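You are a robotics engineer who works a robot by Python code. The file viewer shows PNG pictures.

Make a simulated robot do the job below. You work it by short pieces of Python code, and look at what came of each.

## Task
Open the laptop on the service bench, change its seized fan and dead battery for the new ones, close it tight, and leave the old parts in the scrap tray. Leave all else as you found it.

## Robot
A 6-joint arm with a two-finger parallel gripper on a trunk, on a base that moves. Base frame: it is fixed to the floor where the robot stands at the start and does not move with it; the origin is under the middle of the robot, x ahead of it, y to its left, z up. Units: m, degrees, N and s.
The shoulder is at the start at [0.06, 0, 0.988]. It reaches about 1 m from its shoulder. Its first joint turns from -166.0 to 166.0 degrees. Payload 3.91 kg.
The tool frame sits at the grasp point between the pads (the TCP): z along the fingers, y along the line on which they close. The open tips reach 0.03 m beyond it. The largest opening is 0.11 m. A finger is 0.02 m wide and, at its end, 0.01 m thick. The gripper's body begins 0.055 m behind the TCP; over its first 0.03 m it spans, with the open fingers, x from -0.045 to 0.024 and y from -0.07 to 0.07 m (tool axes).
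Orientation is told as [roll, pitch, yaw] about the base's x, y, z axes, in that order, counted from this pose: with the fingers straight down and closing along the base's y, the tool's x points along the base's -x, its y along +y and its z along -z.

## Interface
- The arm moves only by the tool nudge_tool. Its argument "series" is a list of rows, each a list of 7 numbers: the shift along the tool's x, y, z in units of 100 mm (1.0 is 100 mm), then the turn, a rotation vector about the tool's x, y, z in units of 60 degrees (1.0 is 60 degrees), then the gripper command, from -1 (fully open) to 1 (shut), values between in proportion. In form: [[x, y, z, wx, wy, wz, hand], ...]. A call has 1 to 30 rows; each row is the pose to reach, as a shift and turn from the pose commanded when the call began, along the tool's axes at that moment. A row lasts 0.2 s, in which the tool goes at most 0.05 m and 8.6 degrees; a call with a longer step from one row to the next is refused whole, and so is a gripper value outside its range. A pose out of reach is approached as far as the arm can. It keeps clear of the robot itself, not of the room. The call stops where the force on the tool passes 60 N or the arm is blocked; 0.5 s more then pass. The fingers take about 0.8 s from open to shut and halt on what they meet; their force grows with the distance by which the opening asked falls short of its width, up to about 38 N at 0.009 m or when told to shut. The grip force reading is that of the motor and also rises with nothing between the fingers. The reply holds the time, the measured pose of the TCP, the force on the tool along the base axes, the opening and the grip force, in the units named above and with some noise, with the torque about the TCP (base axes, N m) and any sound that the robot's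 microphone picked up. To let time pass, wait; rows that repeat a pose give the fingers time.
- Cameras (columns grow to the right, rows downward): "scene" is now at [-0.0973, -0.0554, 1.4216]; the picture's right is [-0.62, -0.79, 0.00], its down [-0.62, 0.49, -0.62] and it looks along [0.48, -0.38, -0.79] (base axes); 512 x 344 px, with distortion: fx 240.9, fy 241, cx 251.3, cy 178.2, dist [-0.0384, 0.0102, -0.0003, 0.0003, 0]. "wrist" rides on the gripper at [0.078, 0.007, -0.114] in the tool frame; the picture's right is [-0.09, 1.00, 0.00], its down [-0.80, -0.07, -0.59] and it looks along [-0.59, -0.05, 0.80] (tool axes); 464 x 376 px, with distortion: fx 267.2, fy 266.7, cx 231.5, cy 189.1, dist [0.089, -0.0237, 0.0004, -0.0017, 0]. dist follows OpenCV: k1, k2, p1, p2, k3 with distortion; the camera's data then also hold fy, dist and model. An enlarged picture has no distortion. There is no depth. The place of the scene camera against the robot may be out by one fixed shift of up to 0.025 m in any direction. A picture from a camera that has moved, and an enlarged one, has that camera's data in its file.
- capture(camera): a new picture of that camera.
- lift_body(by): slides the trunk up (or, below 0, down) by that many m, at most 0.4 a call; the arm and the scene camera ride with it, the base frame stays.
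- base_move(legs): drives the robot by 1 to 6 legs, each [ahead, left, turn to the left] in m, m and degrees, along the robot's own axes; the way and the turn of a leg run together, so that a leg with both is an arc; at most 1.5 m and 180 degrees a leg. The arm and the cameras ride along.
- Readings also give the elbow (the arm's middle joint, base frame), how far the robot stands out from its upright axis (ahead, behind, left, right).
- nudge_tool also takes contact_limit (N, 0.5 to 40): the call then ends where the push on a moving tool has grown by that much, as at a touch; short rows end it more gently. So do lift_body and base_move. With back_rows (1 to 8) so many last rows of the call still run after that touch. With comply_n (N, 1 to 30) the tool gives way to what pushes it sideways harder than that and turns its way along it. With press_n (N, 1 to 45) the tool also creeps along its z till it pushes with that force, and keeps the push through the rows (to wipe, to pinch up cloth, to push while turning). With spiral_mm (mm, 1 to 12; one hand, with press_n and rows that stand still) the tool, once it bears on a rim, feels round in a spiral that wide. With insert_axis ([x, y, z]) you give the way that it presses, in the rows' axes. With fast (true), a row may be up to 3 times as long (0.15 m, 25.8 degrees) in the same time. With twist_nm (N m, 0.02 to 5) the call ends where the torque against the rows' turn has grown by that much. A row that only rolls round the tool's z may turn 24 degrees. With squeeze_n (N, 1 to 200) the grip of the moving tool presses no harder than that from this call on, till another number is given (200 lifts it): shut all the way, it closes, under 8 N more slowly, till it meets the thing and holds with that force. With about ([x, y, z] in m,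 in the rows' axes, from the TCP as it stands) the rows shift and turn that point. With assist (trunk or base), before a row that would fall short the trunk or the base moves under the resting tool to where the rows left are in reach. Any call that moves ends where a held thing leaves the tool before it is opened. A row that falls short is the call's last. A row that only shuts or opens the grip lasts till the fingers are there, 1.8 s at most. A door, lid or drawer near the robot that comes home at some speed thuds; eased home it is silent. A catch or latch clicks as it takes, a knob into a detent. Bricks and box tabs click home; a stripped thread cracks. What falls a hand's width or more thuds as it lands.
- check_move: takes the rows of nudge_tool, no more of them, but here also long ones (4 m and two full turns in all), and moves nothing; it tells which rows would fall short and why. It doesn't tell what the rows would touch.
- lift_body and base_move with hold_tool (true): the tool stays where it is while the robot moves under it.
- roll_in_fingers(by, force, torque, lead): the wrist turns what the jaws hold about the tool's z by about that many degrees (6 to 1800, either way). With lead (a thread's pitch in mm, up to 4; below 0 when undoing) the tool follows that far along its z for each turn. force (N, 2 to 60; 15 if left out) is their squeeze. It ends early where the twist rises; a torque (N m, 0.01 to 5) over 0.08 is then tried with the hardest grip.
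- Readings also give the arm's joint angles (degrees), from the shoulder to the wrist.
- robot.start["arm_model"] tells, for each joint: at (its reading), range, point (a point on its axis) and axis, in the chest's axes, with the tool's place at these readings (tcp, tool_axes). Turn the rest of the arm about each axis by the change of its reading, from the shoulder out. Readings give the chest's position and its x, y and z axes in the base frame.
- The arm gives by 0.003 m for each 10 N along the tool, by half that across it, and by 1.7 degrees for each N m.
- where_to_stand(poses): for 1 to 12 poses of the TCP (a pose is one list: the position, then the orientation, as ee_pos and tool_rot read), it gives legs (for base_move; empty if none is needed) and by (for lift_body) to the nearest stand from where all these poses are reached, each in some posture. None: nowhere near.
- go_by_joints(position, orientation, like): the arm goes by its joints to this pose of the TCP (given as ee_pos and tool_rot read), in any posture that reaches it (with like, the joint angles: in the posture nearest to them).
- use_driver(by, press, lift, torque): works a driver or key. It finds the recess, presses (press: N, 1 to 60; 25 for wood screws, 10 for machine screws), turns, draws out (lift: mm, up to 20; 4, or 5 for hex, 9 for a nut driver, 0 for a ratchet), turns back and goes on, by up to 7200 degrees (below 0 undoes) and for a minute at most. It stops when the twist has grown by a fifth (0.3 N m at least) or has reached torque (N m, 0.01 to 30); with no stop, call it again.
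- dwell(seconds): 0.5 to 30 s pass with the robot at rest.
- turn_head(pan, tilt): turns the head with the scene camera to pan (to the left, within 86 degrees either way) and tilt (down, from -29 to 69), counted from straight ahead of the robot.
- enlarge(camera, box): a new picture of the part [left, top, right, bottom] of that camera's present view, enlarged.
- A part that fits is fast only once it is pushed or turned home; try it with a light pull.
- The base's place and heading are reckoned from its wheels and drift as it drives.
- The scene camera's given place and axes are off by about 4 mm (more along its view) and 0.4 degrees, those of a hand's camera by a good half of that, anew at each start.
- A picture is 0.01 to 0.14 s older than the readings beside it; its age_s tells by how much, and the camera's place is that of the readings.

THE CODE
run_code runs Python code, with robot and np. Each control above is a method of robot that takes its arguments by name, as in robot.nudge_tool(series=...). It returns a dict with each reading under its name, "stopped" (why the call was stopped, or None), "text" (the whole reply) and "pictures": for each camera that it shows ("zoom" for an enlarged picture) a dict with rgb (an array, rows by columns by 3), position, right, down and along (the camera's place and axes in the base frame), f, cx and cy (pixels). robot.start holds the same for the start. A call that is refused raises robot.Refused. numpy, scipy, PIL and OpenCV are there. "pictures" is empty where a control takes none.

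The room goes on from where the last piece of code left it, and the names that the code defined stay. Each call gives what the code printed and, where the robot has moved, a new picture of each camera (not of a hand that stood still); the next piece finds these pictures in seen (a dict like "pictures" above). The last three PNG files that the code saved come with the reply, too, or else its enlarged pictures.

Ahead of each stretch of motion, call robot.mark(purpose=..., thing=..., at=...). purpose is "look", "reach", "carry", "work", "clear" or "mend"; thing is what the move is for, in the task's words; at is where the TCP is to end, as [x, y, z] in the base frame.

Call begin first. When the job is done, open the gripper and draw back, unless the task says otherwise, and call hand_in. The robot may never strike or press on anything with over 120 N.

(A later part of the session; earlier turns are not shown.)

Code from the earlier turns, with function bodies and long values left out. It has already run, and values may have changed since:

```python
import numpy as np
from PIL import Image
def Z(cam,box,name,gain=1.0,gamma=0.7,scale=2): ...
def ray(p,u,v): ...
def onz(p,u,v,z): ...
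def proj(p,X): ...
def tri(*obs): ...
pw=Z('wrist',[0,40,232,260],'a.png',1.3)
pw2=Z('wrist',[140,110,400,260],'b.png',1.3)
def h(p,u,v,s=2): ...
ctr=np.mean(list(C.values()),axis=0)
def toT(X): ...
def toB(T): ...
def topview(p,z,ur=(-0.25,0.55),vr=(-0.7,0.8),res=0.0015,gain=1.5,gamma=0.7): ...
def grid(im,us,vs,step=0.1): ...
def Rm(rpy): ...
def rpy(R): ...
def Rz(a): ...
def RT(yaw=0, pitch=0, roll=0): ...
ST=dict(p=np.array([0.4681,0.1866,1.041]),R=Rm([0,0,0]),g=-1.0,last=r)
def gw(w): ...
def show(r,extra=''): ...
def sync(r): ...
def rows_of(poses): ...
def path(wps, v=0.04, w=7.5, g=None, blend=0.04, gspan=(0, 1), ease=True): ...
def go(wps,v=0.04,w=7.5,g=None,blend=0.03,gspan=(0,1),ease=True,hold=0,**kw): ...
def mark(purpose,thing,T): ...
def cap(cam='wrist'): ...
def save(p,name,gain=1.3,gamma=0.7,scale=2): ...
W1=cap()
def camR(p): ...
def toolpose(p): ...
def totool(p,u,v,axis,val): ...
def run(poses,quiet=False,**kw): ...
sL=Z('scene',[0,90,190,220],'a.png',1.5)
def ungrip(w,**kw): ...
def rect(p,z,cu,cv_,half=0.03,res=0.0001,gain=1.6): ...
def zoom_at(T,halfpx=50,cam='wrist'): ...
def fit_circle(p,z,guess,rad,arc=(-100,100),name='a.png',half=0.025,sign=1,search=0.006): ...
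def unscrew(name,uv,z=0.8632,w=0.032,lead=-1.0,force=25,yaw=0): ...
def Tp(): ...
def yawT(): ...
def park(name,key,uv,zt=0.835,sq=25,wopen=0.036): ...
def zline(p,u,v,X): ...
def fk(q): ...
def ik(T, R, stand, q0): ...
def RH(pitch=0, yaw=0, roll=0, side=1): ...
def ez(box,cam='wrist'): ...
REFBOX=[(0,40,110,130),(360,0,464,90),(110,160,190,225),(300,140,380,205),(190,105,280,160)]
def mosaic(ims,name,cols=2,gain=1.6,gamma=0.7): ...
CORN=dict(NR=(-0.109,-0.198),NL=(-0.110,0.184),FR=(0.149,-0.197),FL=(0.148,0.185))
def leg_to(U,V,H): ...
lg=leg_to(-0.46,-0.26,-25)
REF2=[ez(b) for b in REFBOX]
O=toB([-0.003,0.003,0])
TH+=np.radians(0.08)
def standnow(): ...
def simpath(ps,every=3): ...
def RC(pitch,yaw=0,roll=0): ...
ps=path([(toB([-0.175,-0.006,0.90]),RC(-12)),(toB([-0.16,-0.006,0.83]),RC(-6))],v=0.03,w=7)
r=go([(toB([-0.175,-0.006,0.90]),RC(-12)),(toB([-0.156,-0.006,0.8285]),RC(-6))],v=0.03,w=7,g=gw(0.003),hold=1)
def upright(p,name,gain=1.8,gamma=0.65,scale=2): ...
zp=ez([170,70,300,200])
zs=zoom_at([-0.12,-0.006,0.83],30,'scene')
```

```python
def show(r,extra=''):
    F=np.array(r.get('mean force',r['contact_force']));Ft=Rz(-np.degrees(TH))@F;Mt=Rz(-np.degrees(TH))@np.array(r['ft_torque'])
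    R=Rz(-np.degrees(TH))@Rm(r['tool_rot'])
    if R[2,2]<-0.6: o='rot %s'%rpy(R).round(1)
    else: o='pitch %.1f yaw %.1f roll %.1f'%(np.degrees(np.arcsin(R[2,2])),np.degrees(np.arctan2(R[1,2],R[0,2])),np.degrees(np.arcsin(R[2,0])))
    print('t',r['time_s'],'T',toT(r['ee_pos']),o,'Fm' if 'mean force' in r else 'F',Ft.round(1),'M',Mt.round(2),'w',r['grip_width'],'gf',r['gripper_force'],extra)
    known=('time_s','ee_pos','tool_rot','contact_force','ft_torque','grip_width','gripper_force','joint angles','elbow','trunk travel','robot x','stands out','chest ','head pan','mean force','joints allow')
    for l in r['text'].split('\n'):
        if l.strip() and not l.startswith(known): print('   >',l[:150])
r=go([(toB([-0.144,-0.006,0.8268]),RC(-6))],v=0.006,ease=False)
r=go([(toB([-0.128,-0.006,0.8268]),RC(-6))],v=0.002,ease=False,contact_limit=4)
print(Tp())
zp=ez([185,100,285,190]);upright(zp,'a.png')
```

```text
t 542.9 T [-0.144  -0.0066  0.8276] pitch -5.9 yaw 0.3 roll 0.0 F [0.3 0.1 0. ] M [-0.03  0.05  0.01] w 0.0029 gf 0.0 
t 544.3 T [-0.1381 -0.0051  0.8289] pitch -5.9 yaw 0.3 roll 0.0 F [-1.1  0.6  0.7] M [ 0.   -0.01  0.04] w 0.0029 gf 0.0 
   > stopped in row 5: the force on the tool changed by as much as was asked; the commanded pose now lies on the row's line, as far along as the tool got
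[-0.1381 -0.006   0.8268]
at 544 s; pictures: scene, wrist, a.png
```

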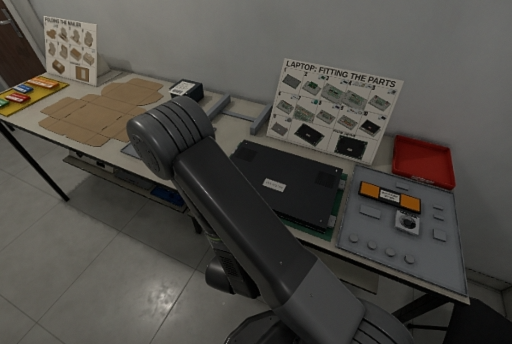

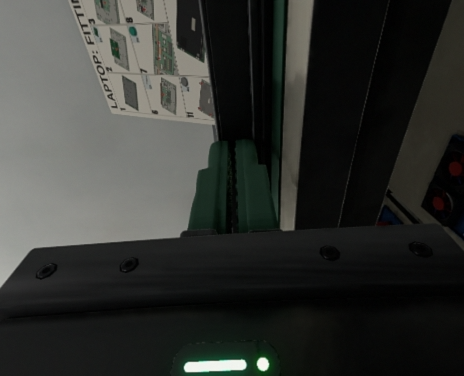

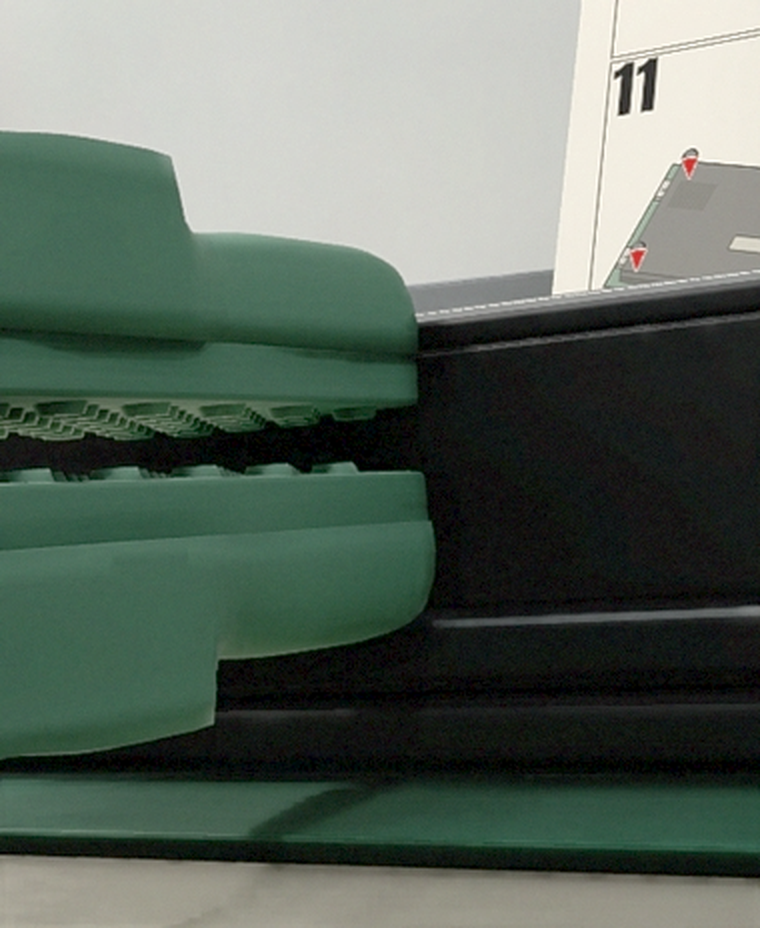

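```python
mark('work','laptop cover',[-0.135,-0.006,0.838])
r=go([(toB([-0.1381,-0.006,0.825]),RC(-6)),(toB([-0.1345,-0.006,0.825]),RC(-6))],v=0.002,ease=False,blend=0,hold=3)
F=(Rz(-np.degrees(TH))@np.array(r['mean force']))
if -15<F[0]<-3:
    r=go([(toB([-0.1345,-0.006,0.837]),RC(-6))],v=0.002,ease=False,hold=3)
zp=ez([185,100,285,190]);upright(zp,'a.png')
```

```text
t 545.6 T [-0.1387 -0.0065  0.8275] pitch -6.0 yaw 0.4 roll 0.0 Fm [-7.6  1.7 -1.2] M [-0.02  0.01  0.01] w 0.0027 gf 0.0 
t 547.7 T [-0.1381 -0.0065  0.8369] pitch -5.9 yaw 0.4 roll 0.1 Fm [-7.8  1.2 -1.4] M [ 0.01 -0.04  0.01] w 0.0027 gf 0.0
at 548 s; pictures: scene, wrist, a.png
```

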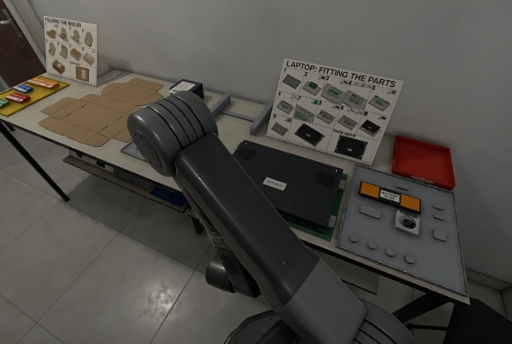

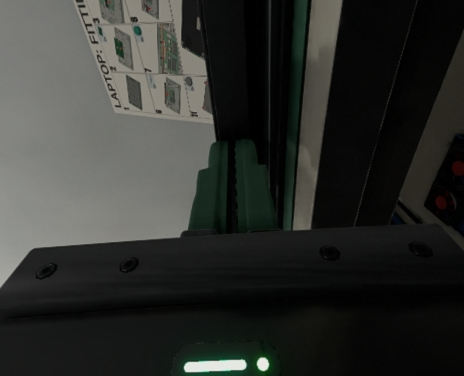

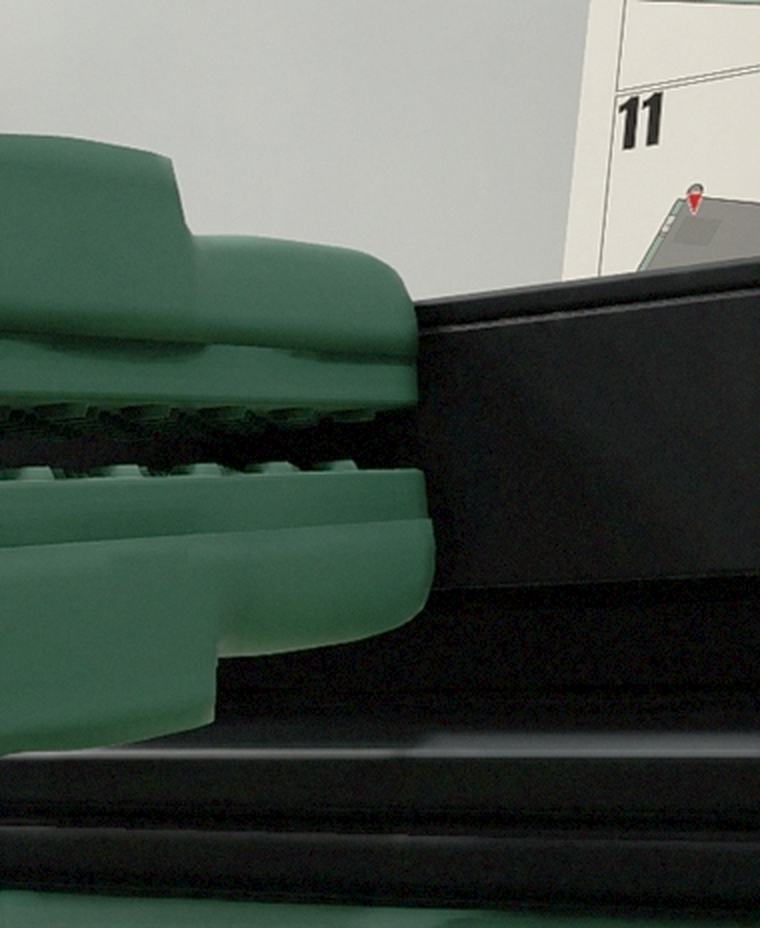

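```python
TIP=0.0265
def cov(th,d,hgt):
    # point of the cover: d from its front face inward, hgt above the skirt's bottom; cover tilted th deg about the far studs
    t=np.radians(th);zh=0.8335+max(0.004*np.sin(t),0.02*np.sin(t)-0.018*(1-np.cos(t))-0.0007)
    a=-0.2405+d;b=hgt-0.018
    return np.array([0.129+a*np.cos(t)+b*np.sin(t),-0.006,zh-a*np.sin(t)+b*np.cos(t)])
def poseK(th,pitch,w,pre=0.0037):
    K=cov(th,pre,0.012);R=RC(pitch);Rt=Rz(-np.degrees(TH))@R
    return toB(K-Rt@np.array([0,-w/2,TIP])),R,gw(w)
print(toT(poseK(2,-6,0.003)[0]),Tp())
ps=[poseK(th,p,w) for th,p,w in [(2.5,-7,0.003),(3.2,-8,0.003),(4,-9,0.007),(4.7,-9,0.011),(5.4,-9,0.015),(6,-9,0.019),(6.3,-9,0.019)]]
r=run(ps+[ps[-1]]*2)
zp=ez([175,95,295,200]);upright(zp,'a.png')
```

```text
[-0.1344 -0.006   0.8372] [-0.1345 -0.006   0.837 ]
t 549.6 T [-0.1373 -0.0067  0.8491] pitch -9.0 yaw 0.1 roll 0.3 Fm [-6.6 -1.3 -0.9] M [ 0.04 -0.01 -0.01] w 0.0191 gf 0.0
at 550 s; pictures: scene, wrist, a.png
```

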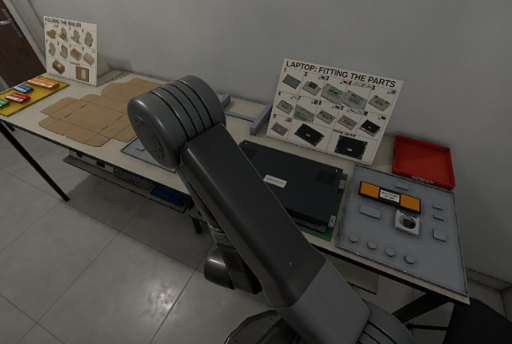

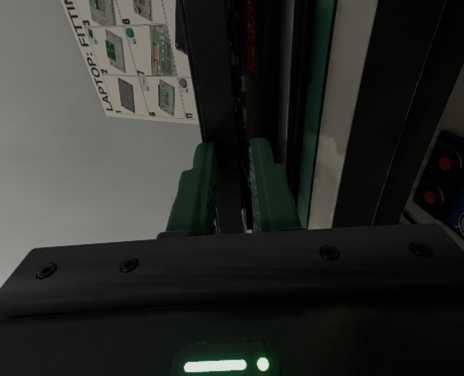

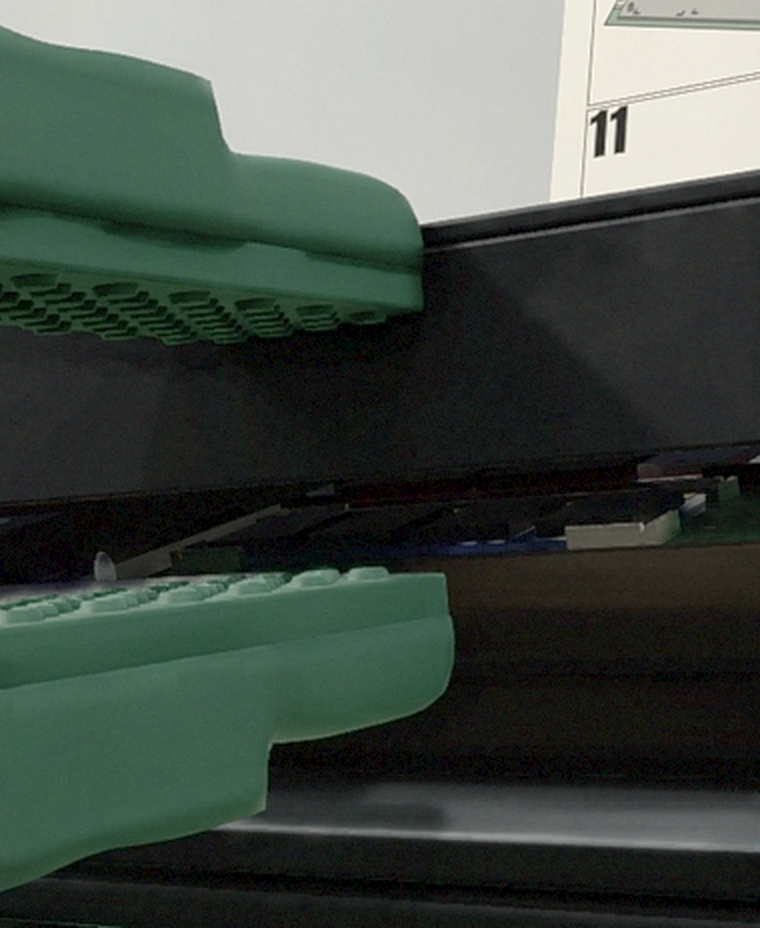

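```python
ps=[poseK(6.3+4.2*a,-9+19*a,0.019,pre=0.0039) for a in np.linspace(0,1,11)[1:]]
r=run(ps+[ps[-1]]*2)
zp=ez([175,95,295,200]);upright(zp,'a.png')
```

```text
t 552.1 T [-0.1324 -0.007   0.8592] pitch 10.2 yaw -0.0 roll 0.3 Fm [-8.5 -2.7  0.3] M [ 0.04 -0.08 -0.05] w 0.0193 gf 0.6
at 552 s; pictures: scene, wrist, a.png
```

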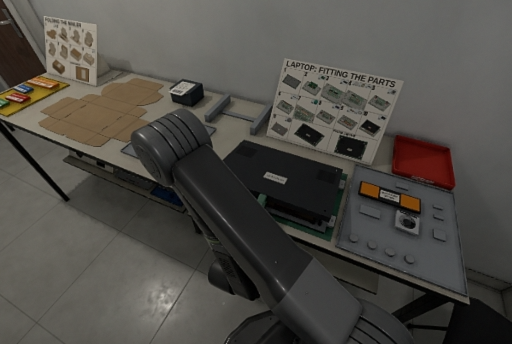

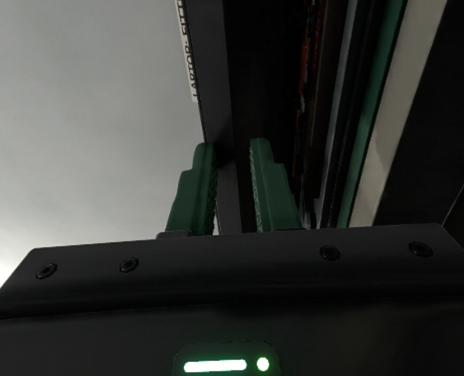

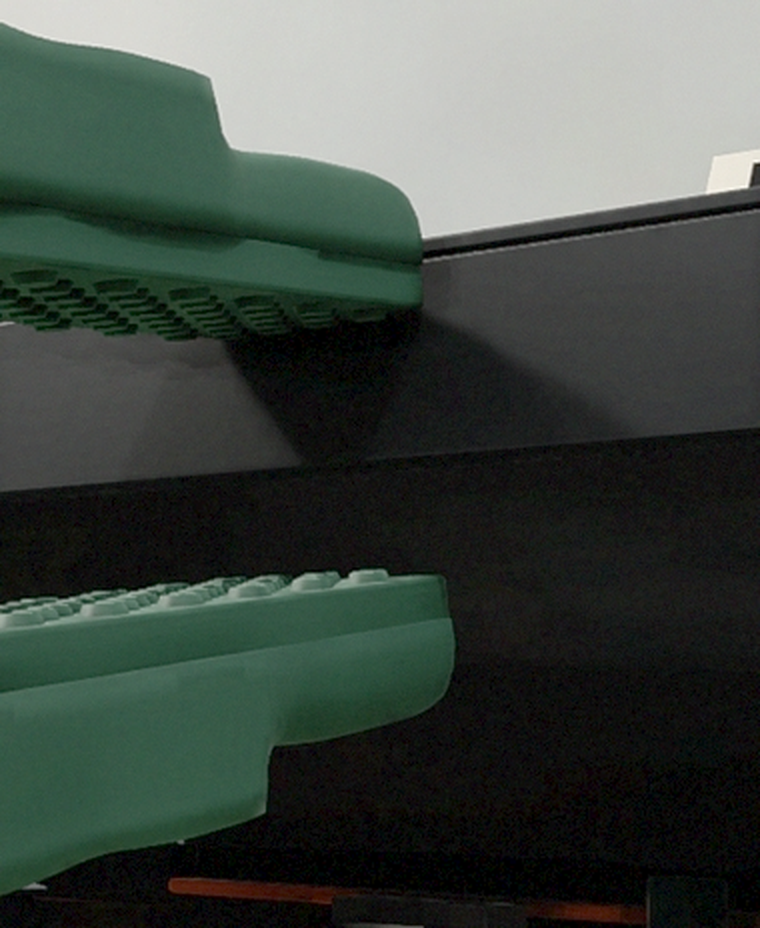

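```python
def poseL(L,pitch,w,yaw=0,roll=0):
    R=RC(pitch,yaw,roll);Rt=Rz(-np.degrees(TH))@R
    return toB(np.array(L)-Rt@np.array([0,w/2,TIP])),R,gw(w)
def curL(w): return Tp()+(Rz(-np.degrees(TH))@ST['R'])@np.array([0,w/2,TIP])
L0=curL(0.019);print(L0)
L1=L0+np.array([-0.0035,0,0.0005])
ps=[poseL(L0+(L1-L0)*a,10,0.019) for a in (0.35,0.7,1)]
ps+=[poseL(L1+np.array([0.002,0,0.002])*a,10,0.019+0.021*a) for a in (0.25,0.5,0.75,1)]
r=run(ps+[ps[-1]]*2)
zp=ez([165,90,305,210]);upright(zp,'a.png')
```

```text
[-0.1014 -0.006   0.8546]
t 554.0 T [-0.1325 -0.0058  0.8721] pitch 9.9 yaw 0.1 roll 0.3 Fm [-0.2  0.1 -1.2] M [ 0.01  0.06 -0.03] w 0.0405 gf 0.9
at 554 s; pictures: scene, wrist, a.png
```

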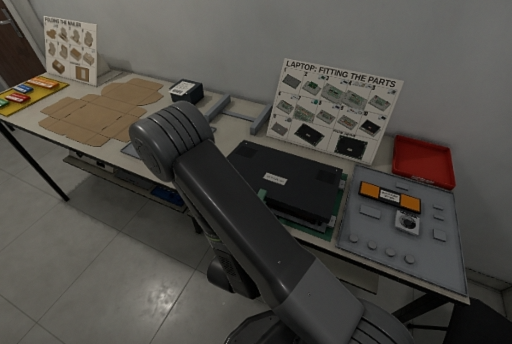

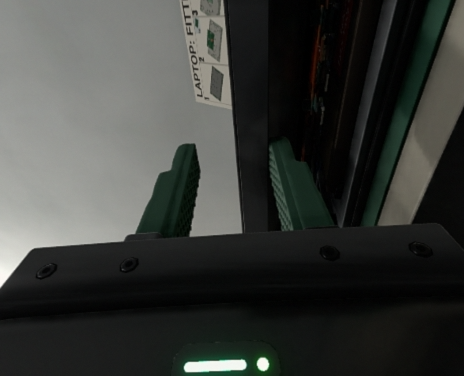

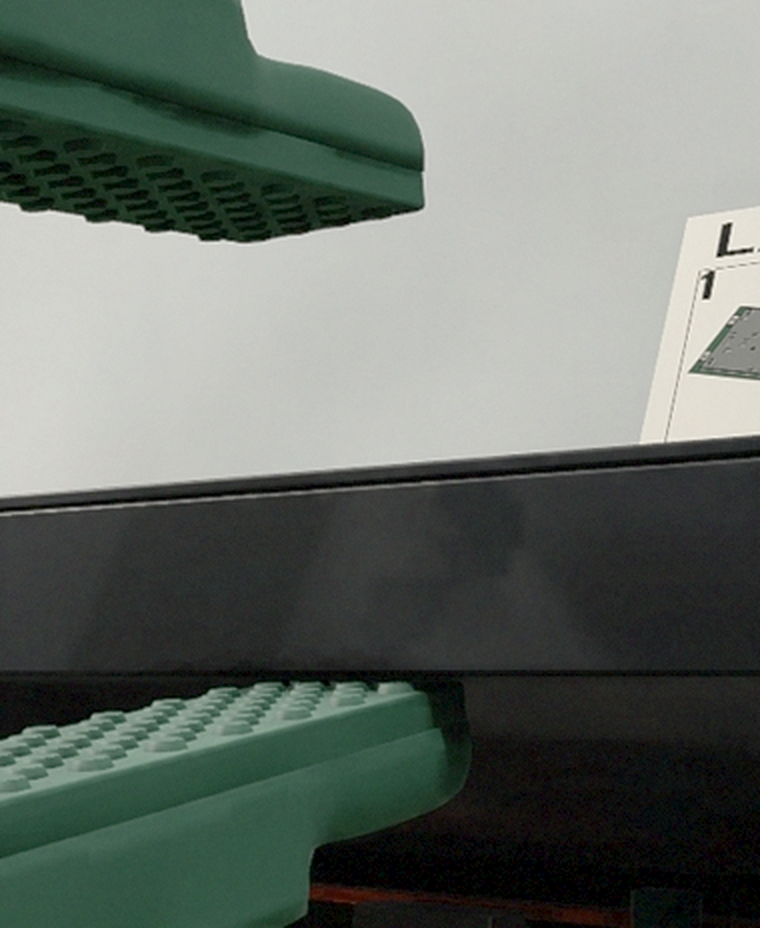

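```python
L0=curL(0.04);print(L0)
Send=cov(11,0.001,0)-np.array([0,0,0.002]);d0=0.007
S0_=L0-d0*np.array([np.cos(np.radians(10)),0,np.sin(np.radians(10))]);print(S0_,Send)
ps=[]
for a in np.linspace(0,1,11)[1:]:
    p=10-21*a;d=d0+(0.044-d0)*a;S=S0_+(Send-S0_)*min(1,a*1.5)
    ps.append(poseL(S+d*np.array([np.cos(np.radians(p)),0,np.sin(np.radians(p))]),p,0.04-0.014*max(0,(a-0.5)*2)))
r=run(ps+[ps[-1]]*1)
zp=ez([165,90,305,210]);upright(zp,'a.png')
if not r['stopped']:
    r=run([(ST['p'],ST['R'],1.0)]*3,squeeze_n=200)
    zp=ez([165,90,305,240]);upright(zp,'b.png')
    sc1=Z('scene',[200,120,380,245],'c.png',2.0)
```

```text
[-0.1029 -0.006   0.8571]
[-0.1098 -0.006   0.8559] [-0.1095 -0.006   0.8623]
t 556.4 T [-0.0896 -0.0038  0.8728] pitch -10.7 yaw -0.0 roll 0.2 F [-0.8 -0.5 -0.6] M [ 0.01  0.   -0.05] w 0.0258 gf 1.0 
t 557.6 T [-0.0893 -0.0037  0.8733] pitch -10.7 yaw -0.0 roll 0.3 Fm [-1.  -0.2 -0.6] M [ 0.05 -0.02  0.  ] w 0.0189 gf 38.3
at 558 s; pictures: scene, wrist, a.png, b.png, c.png
```

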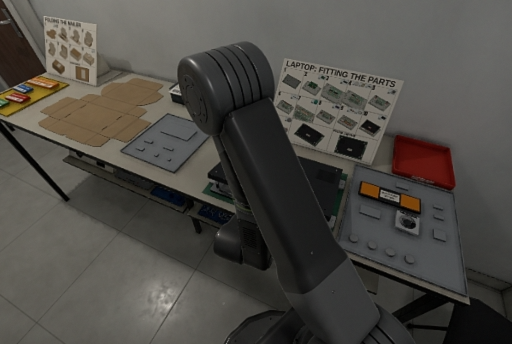

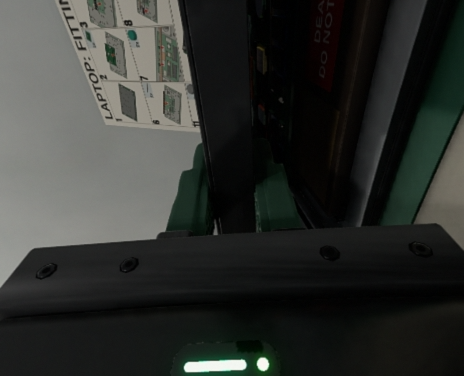

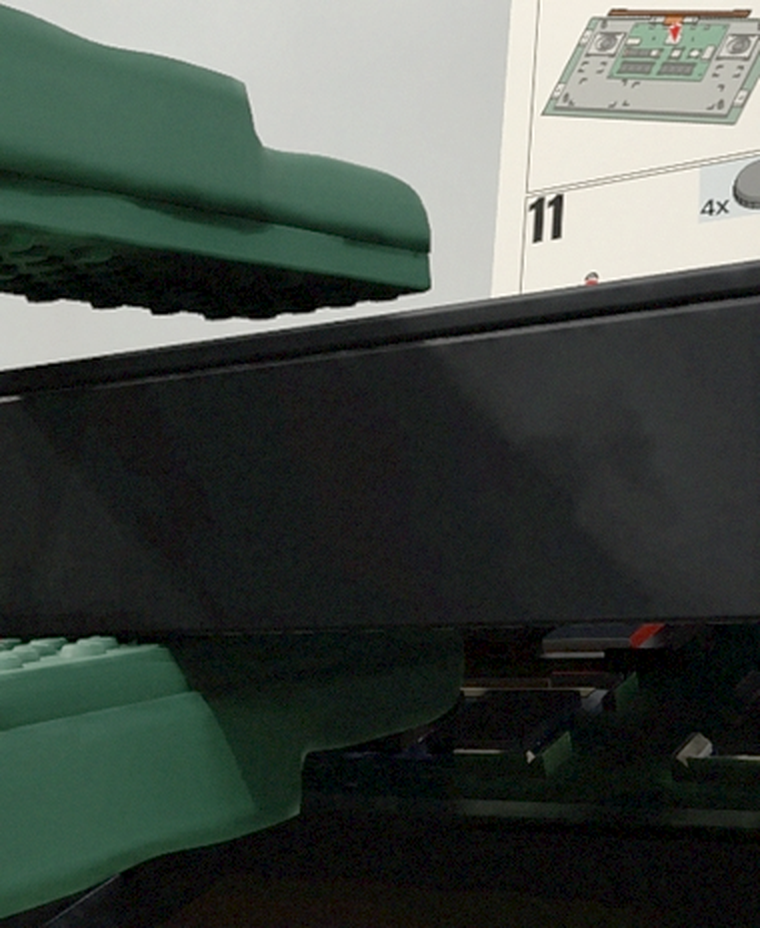

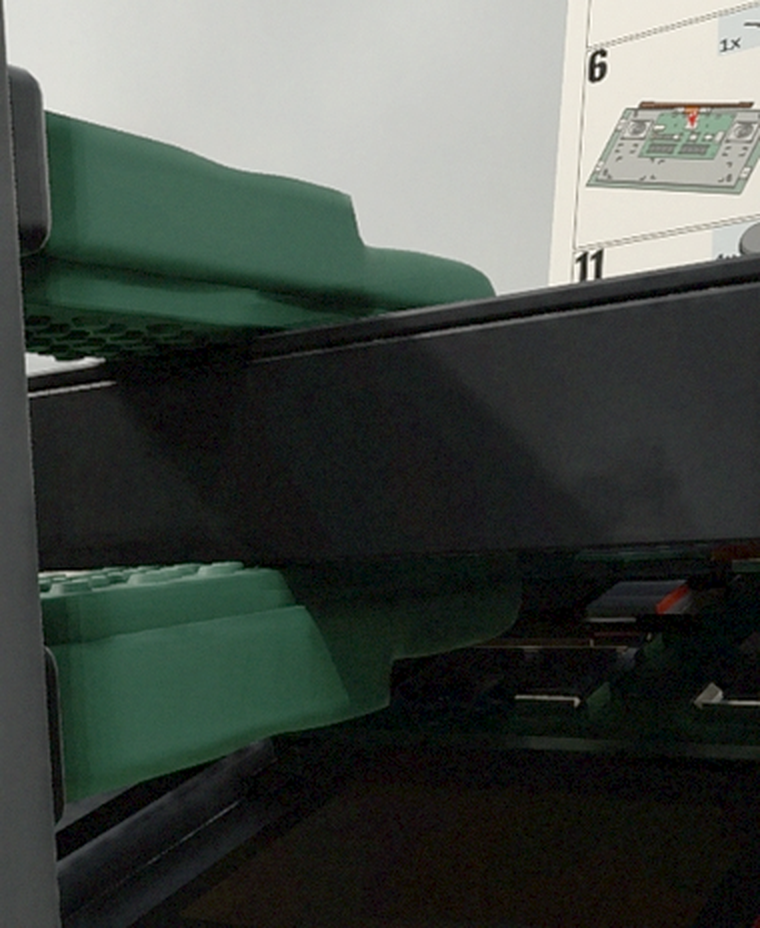

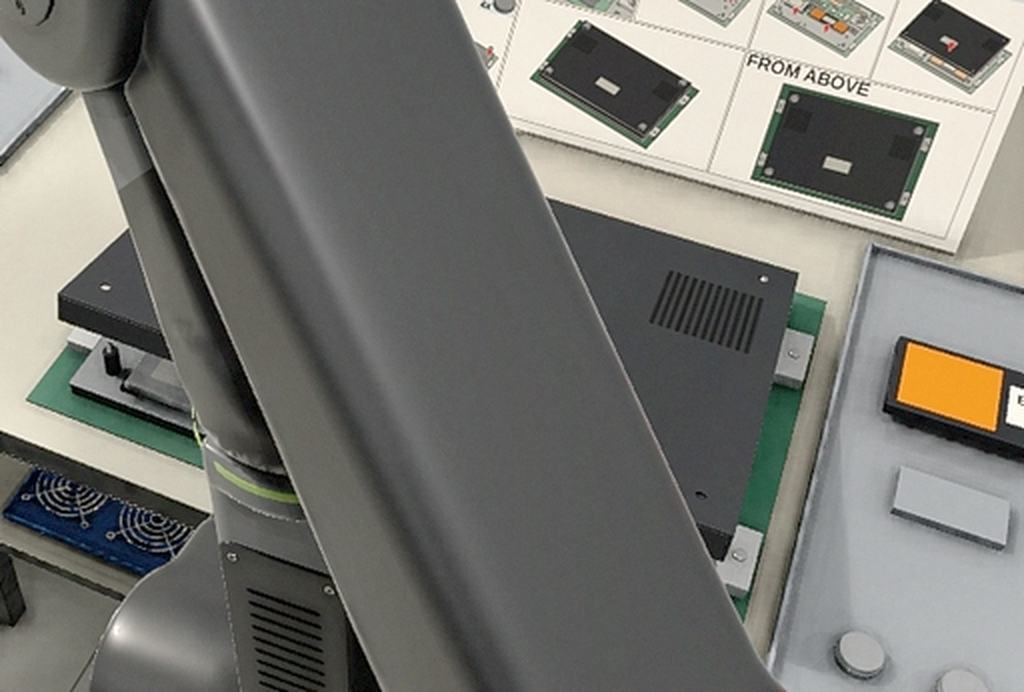

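```python
GRAB=dict(p=Tp(),R=ST['R'].copy(),r=ST['last'],wr=cap(),FR=ez([320,160,360,190],'scene'),NL=ez([200,162,236,192],'scene'),NR=ez([310,200,346,230],'scene'),wz=ez([120,0,340,240]))
print(GRAB['p'])
mark('carry','laptop cover',[-0.09,-0.006,0.93])
t=Tp()
r=go([(toB(t+[0,0,0.02]),None)],v=0.004,ease=False,hold=2,contact_limit=8)
a=ez([320,160,360,190],'scene');b=ez([200,162,236,192],'scene')
mosaic([GRAB['FR'],a,GRAB['NL'],b],'a.png',gain=2.2)
zp=ez([165,90,305,240]);upright(zp,'b.png')
```

```text
[-0.0899 -0.006   0.8717]
t 559.4 T [-0.0881 -0.0068  0.893 ] pitch -11.3 yaw 0.0 roll 0.1 Fm [ 0.2 -0.1 -2.4] M [-0.01  0.26  0.02] w 0.0189 gf 37.8
at 559 s; pictures: scene, wrist, a.png, b.png
```

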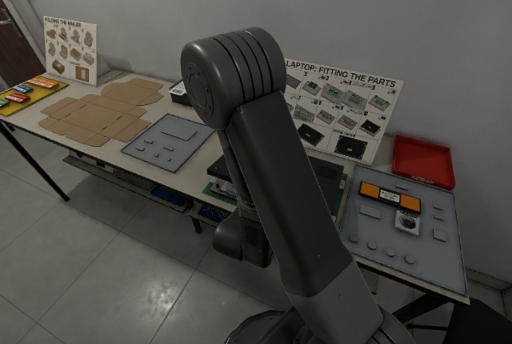

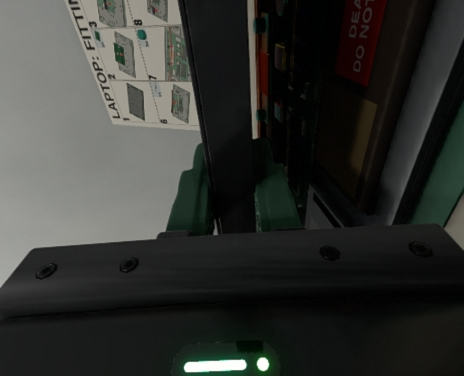

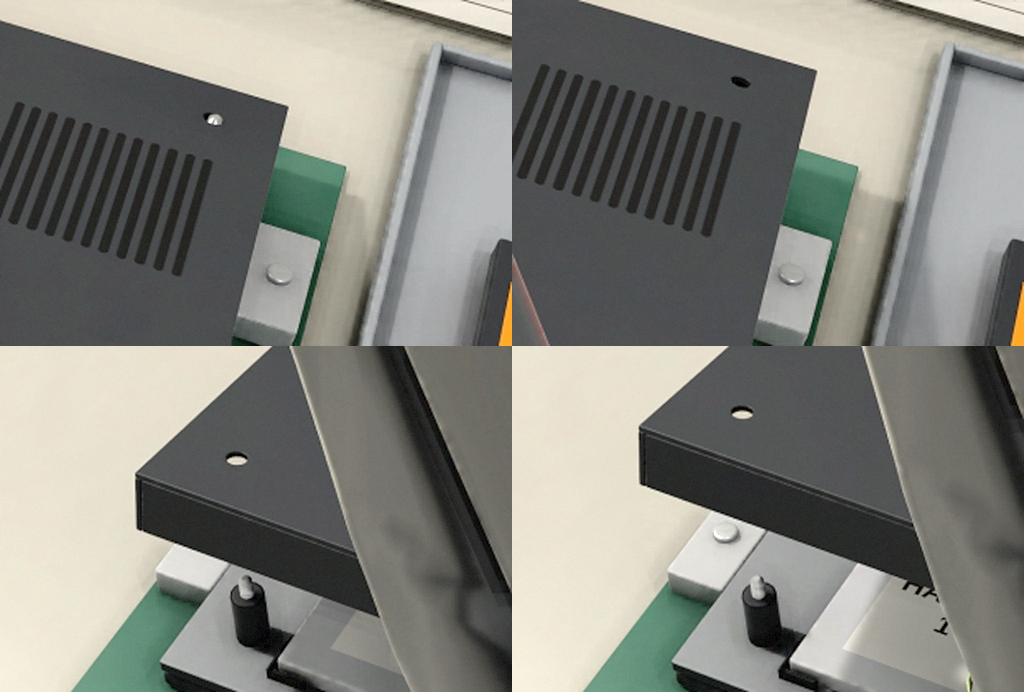

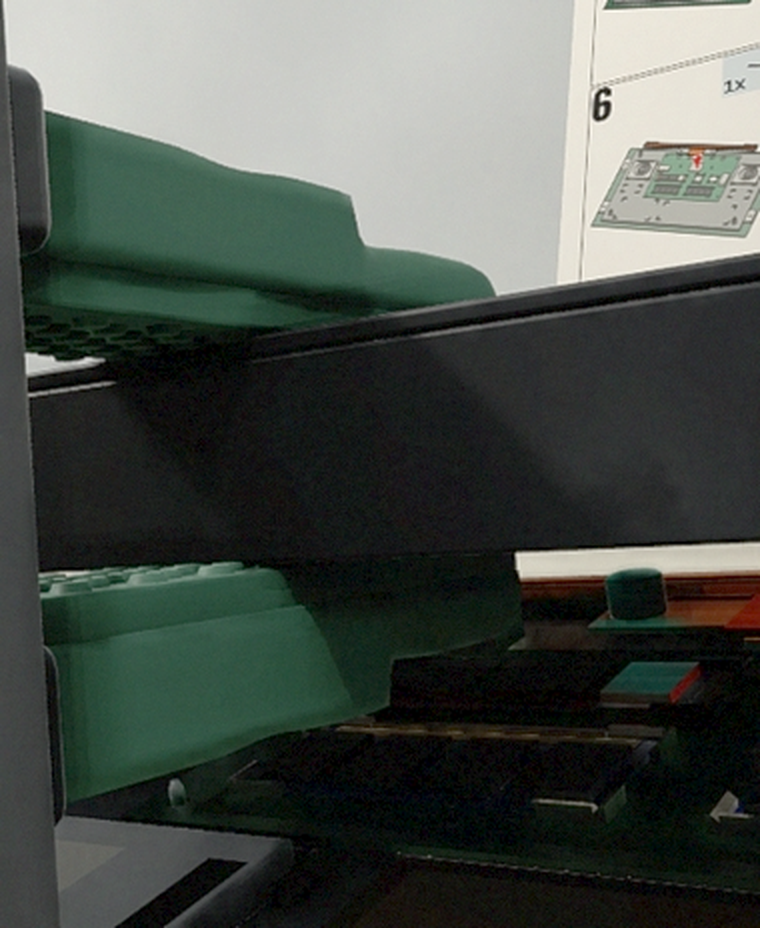

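```python
sT=ez([100,95,240,200],'scene')
# tray corner in the wrist pictures of the first stand (frame before the drift)
O_new,TH_new=O.copy(),TH
O=np.array([ctr[0],ctr[1],0]);TH=np.radians(-24.6)
X,e=tri(h(pw,636,354),h(W1,835,160));print('tray NR rim top',toT(X),e)
for n,uv in dict(NRc=(176,231),NLc=(748,423)).items(): print(n,toT(onz(*h(pw2,*uv),X[2])))
for n,uv in dict(FRc=(703,285),FLc=(348,301),NLc=(135,607),NRc=(582,582)).items(): print('scene',n,toT(onz(*h(sL,*uv),X[2])))
for n,uv in dict(pedNR=(565,398),pedNL=(360,408),pedFR=(598,334)).items(): print('scene',n,toT(onz(*h(sL,*uv),X[2]+0.002)))
for n,uv in dict(card1=(266,385),card2=(160,548),card3=(193,335)).items(): print('scene',n,toT(onz(*h(sL,*uv),0.807)))
O,TH=O_new,TH_new
Image.fromarray(grid(*topview(sT,0.812,(-0.25,0.3),(0.15,0.75),0.0007),step=0.05)).save('a.png')
```

```text
tray NR rim top [-0.0953  0.3433  0.8058] [0.0008, 0.0008]
NRc [-0.0959  0.3433  0.8058]
NLc [-0.0893  0.6115  0.8058]
scene FRc [0.1829 0.347  0.8058]
scene FLc [0.1893 0.6148 0.8058]
scene NLc [-0.1     0.6185  0.8058]
scene NRc [-0.1062  0.3505  0.8058]
scene pedNR [0.0615 0.4123 0.8078]
scene pedNL [0.0649 0.5532 0.8078]
scene pedFR [0.1294 0.4097 0.8078]
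scene card1 [0.0966 0.6316 0.807 ]
scene card2 [-0.0537  0.6268  0.807 ]
scene card3 [0.1581 0.7121 0.807 ]
at 559 s; pictures: a.png
```

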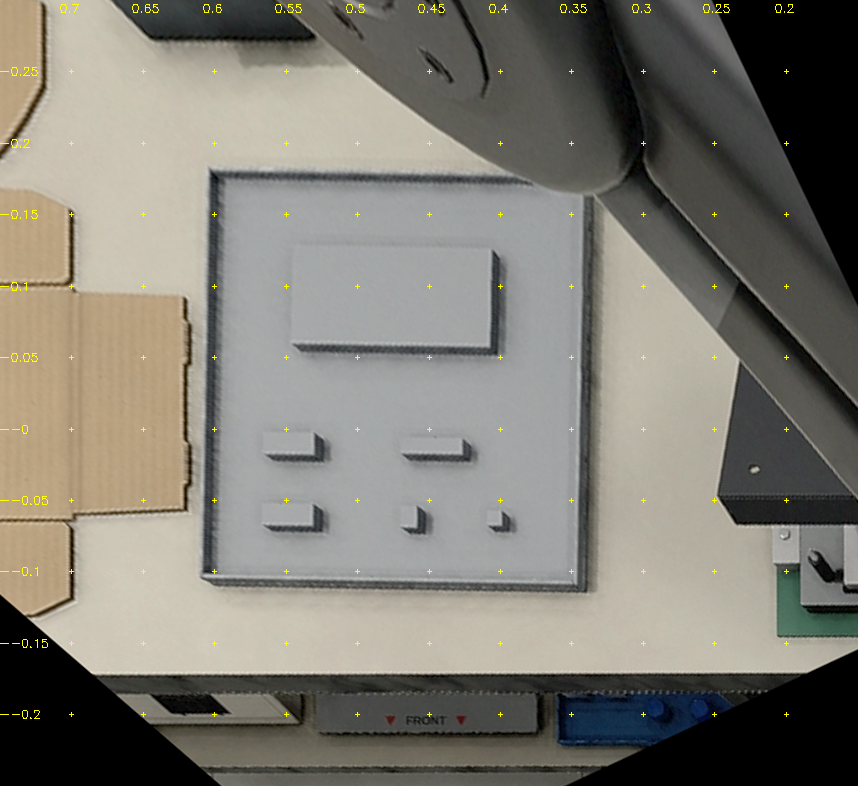

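```python
mark('carry','laptop cover',[-0.192,0.405,0.817])
wps=[(toB([-0.095,-0.006,0.92]),RC(-3)),(toB([-0.13,0.08,0.92]),RC(2)),(toB([-0.192,0.36,0.90]),RC(2)),(toB([-0.192,0.405,0.875]),RC(2)),(toB([-0.192,0.405,0.84]),RC(2,0,1))]
ps=path(wps,v=0.025,w=2.5);print(len(ps));simpath(ps,6)
print(Rz(-np.degrees(TH))@RC(2,0,1))
ck=robot.check_move(series=rows_of(ps))['text'];print(ck)
if ck.startswith('every row'):
    r=run(ps)
    sc2=Z('scene',[60,90,260,230],'a.png',2.0)
```

```text
24
0 [-0.09  -0.006  0.895] [ -88.   52.    0.  131. -118.   81.   93.] 0.0 elb [-0.26 -0.01  1.29] wr [-0.29 -0.01  0.93]
6 [-0.122  0.061  0.92 ] [-100.   55.    0.  122. -105.   90.   87.] 0.0 elb [-0.32  0.03  1.28] wr [-0.33  0.06  0.92]
12 [-0.157  0.202  0.911] [-110.   61.    0.   99.  -96.   90.   70.] 0.0 elb [-0.37  0.07  1.24] wr [-0.36  0.2   0.9 ]
18 [-0.187  0.343  0.899] [-114.   72.    0.   69.  -92.   91.   52.] 0.0 elb [-0.39  0.11  1.17] wr [-0.39  0.34  0.89]
23 [-0.192  0.405  0.84 ] [-115.   85.    0.   50.  -92.   91.   46.] 0.0 elb [-0.4   0.14  1.07] wr [-0.4   0.41  0.83]
[[ 0.0006  0.0349  0.9994]
 [-0.9998  0.0175  0.    ]
 [-0.0174 -0.9992  0.0349]]
every row is in reach
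t 565.3 T [-0.1923  0.4053  0.8402] pitch 2.2 yaw 0.1 roll -0.8 F [-0.6  0.3 -3.1] M [0.03 0.28 0.02] w 0.0189 gf 38.2
at 565 s; pictures: scene, wrist, a.png
```

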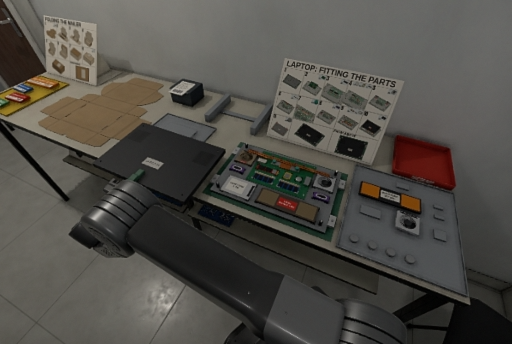

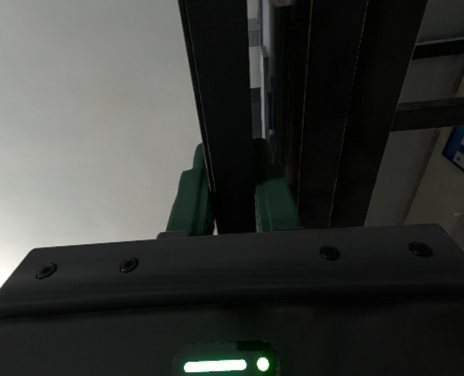

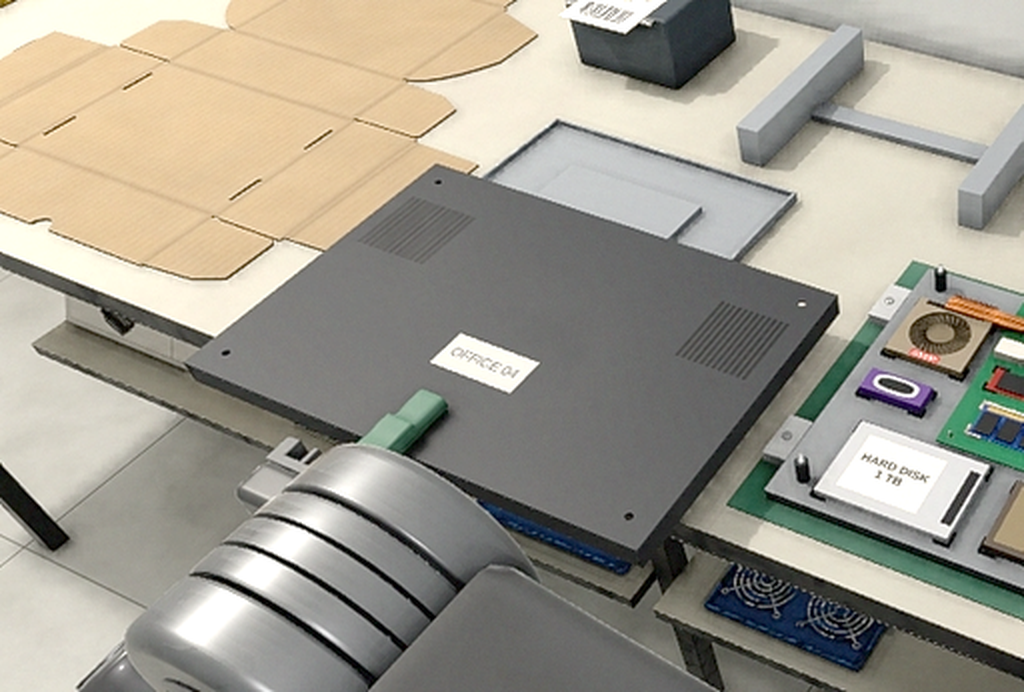

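```python
in1=Z('scene',[200,135,355,245],'a.png',1.8)
in2=Z('scene',[222,140,282,182],'b.png',1.8)
r=go([(toB([-0.192,0.405,0.828]),None)],v=0.006,ease=False)
r=go([(toB([-0.192,0.405,0.811]),None)],v=0.002,ease=False,contact_limit=2.5,hold=2)
print(Tp())
zp=ez([165,0,345,240]);upright(zp,'c.png')
```

```text
t 566.4 T [-0.1918  0.4053  0.8275] pitch 2.2 yaw 0.1 roll -0.8 F [-0.  -0.4 -2.9] M [0.02 0.31 0.02] w 0.0189 gf 38.2 
t 568.7 T [-0.1918  0.4053  0.8138] pitch 2.8 yaw -0.0 roll -0.9 F [ 0.5  0.1 -2.4] M [0.05 0.08 0.03] w 0.0189 gf 38.4 
   > stopped in row 9: the force on the tool changed by as much as was asked; the commanded pose now lies on the row's line, as far along as the tool got
[-0.192   0.405   0.8138]
at 569 s; pictures: scene, wrist, a.png, b.png, c.png
```

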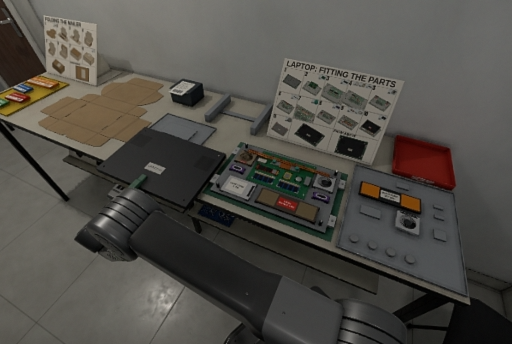

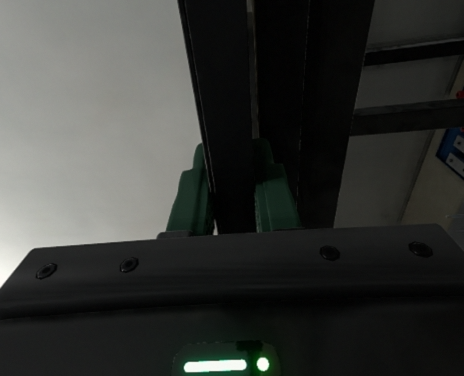

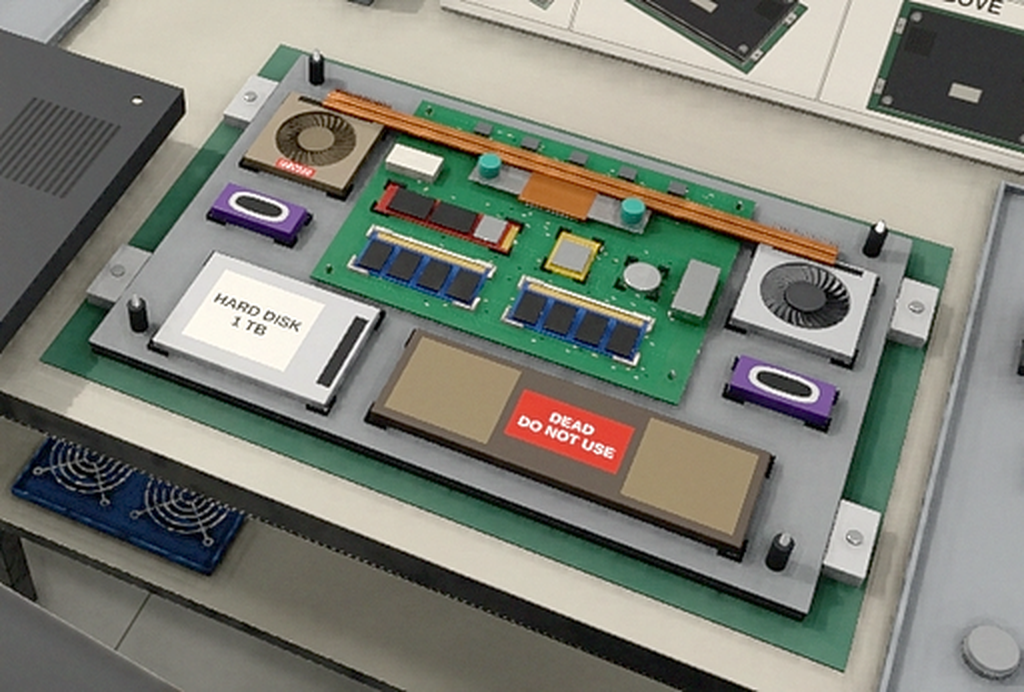

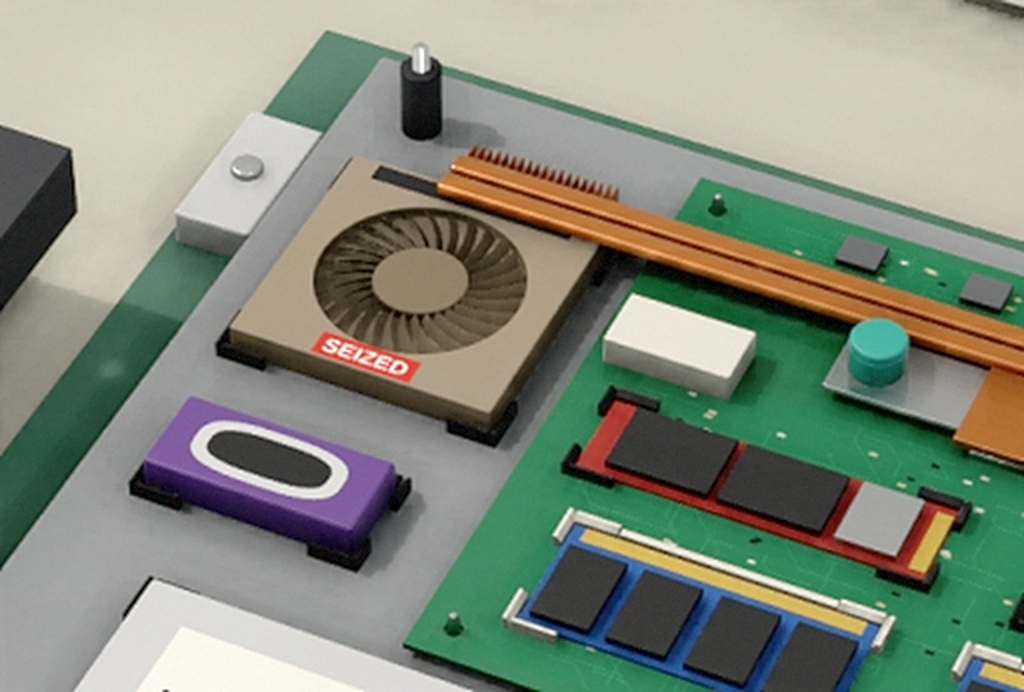

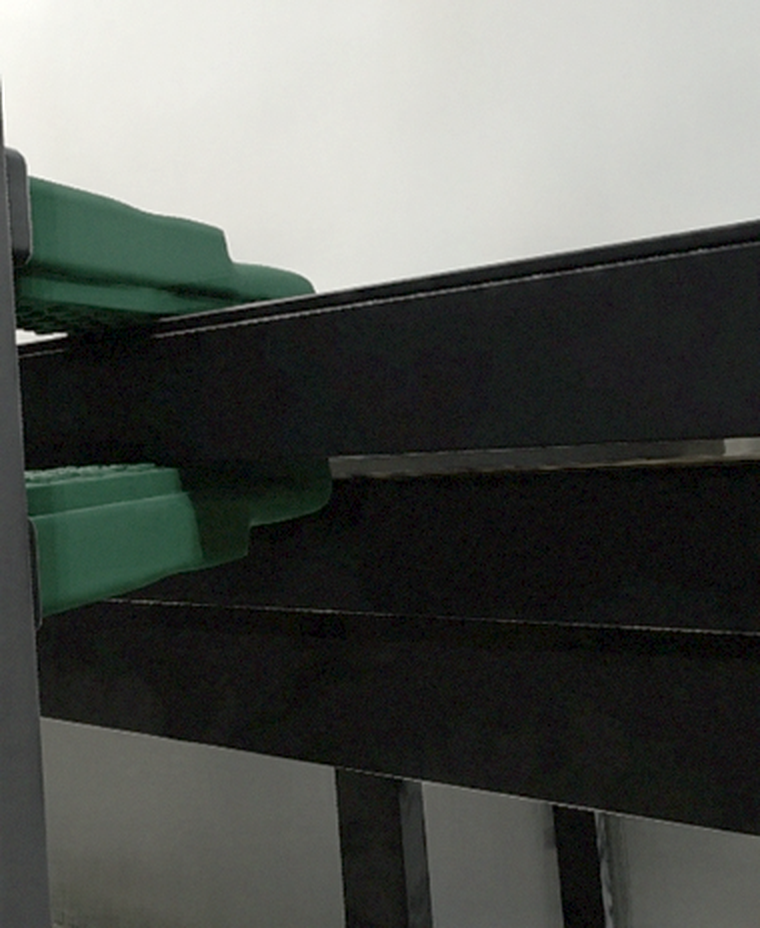

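```python
REL=dict(p=Tp(),R=ST['R'].copy(),s=ez([90,115,230,215],'scene'),w=cap())
mark('clear','laptop cover',[-0.26,0.405,0.815])
r=ungrip(0.038)
r=go([(toB([-0.255,0.405,0.8135]),None)],v=0.02)
REL['s2']=ez([90,115,230,215],'scene');REL['w2']=cap()
mosaic([REL['s'],REL['s2']],'a.png',gain=2)
Image.fromarray(grid(*topview(in1,0.826,(-0.13,0.17),(-0.22,0.21),0.0004,1.8),step=0.02)).save('b.png')
```

```text
t 569.4 T [-0.193   0.4053  0.815 ] pitch 2.1 yaw -0.0 roll -1.1 Fm [ 0.1 -0.  -0.6] M [-0.02  0.04 -0.03] w 0.0377 gf 0.1 
t 570.9 T [-0.2542  0.4047  0.8147] pitch 2.1 yaw -0.0 roll -1.0 F [ 1.4 -0.7 -0.7] M [-0.01 -0.    0.01] w 0.0377 gf 0.2
at 571 s; pictures: scene, wrist, a.png, b.png
```

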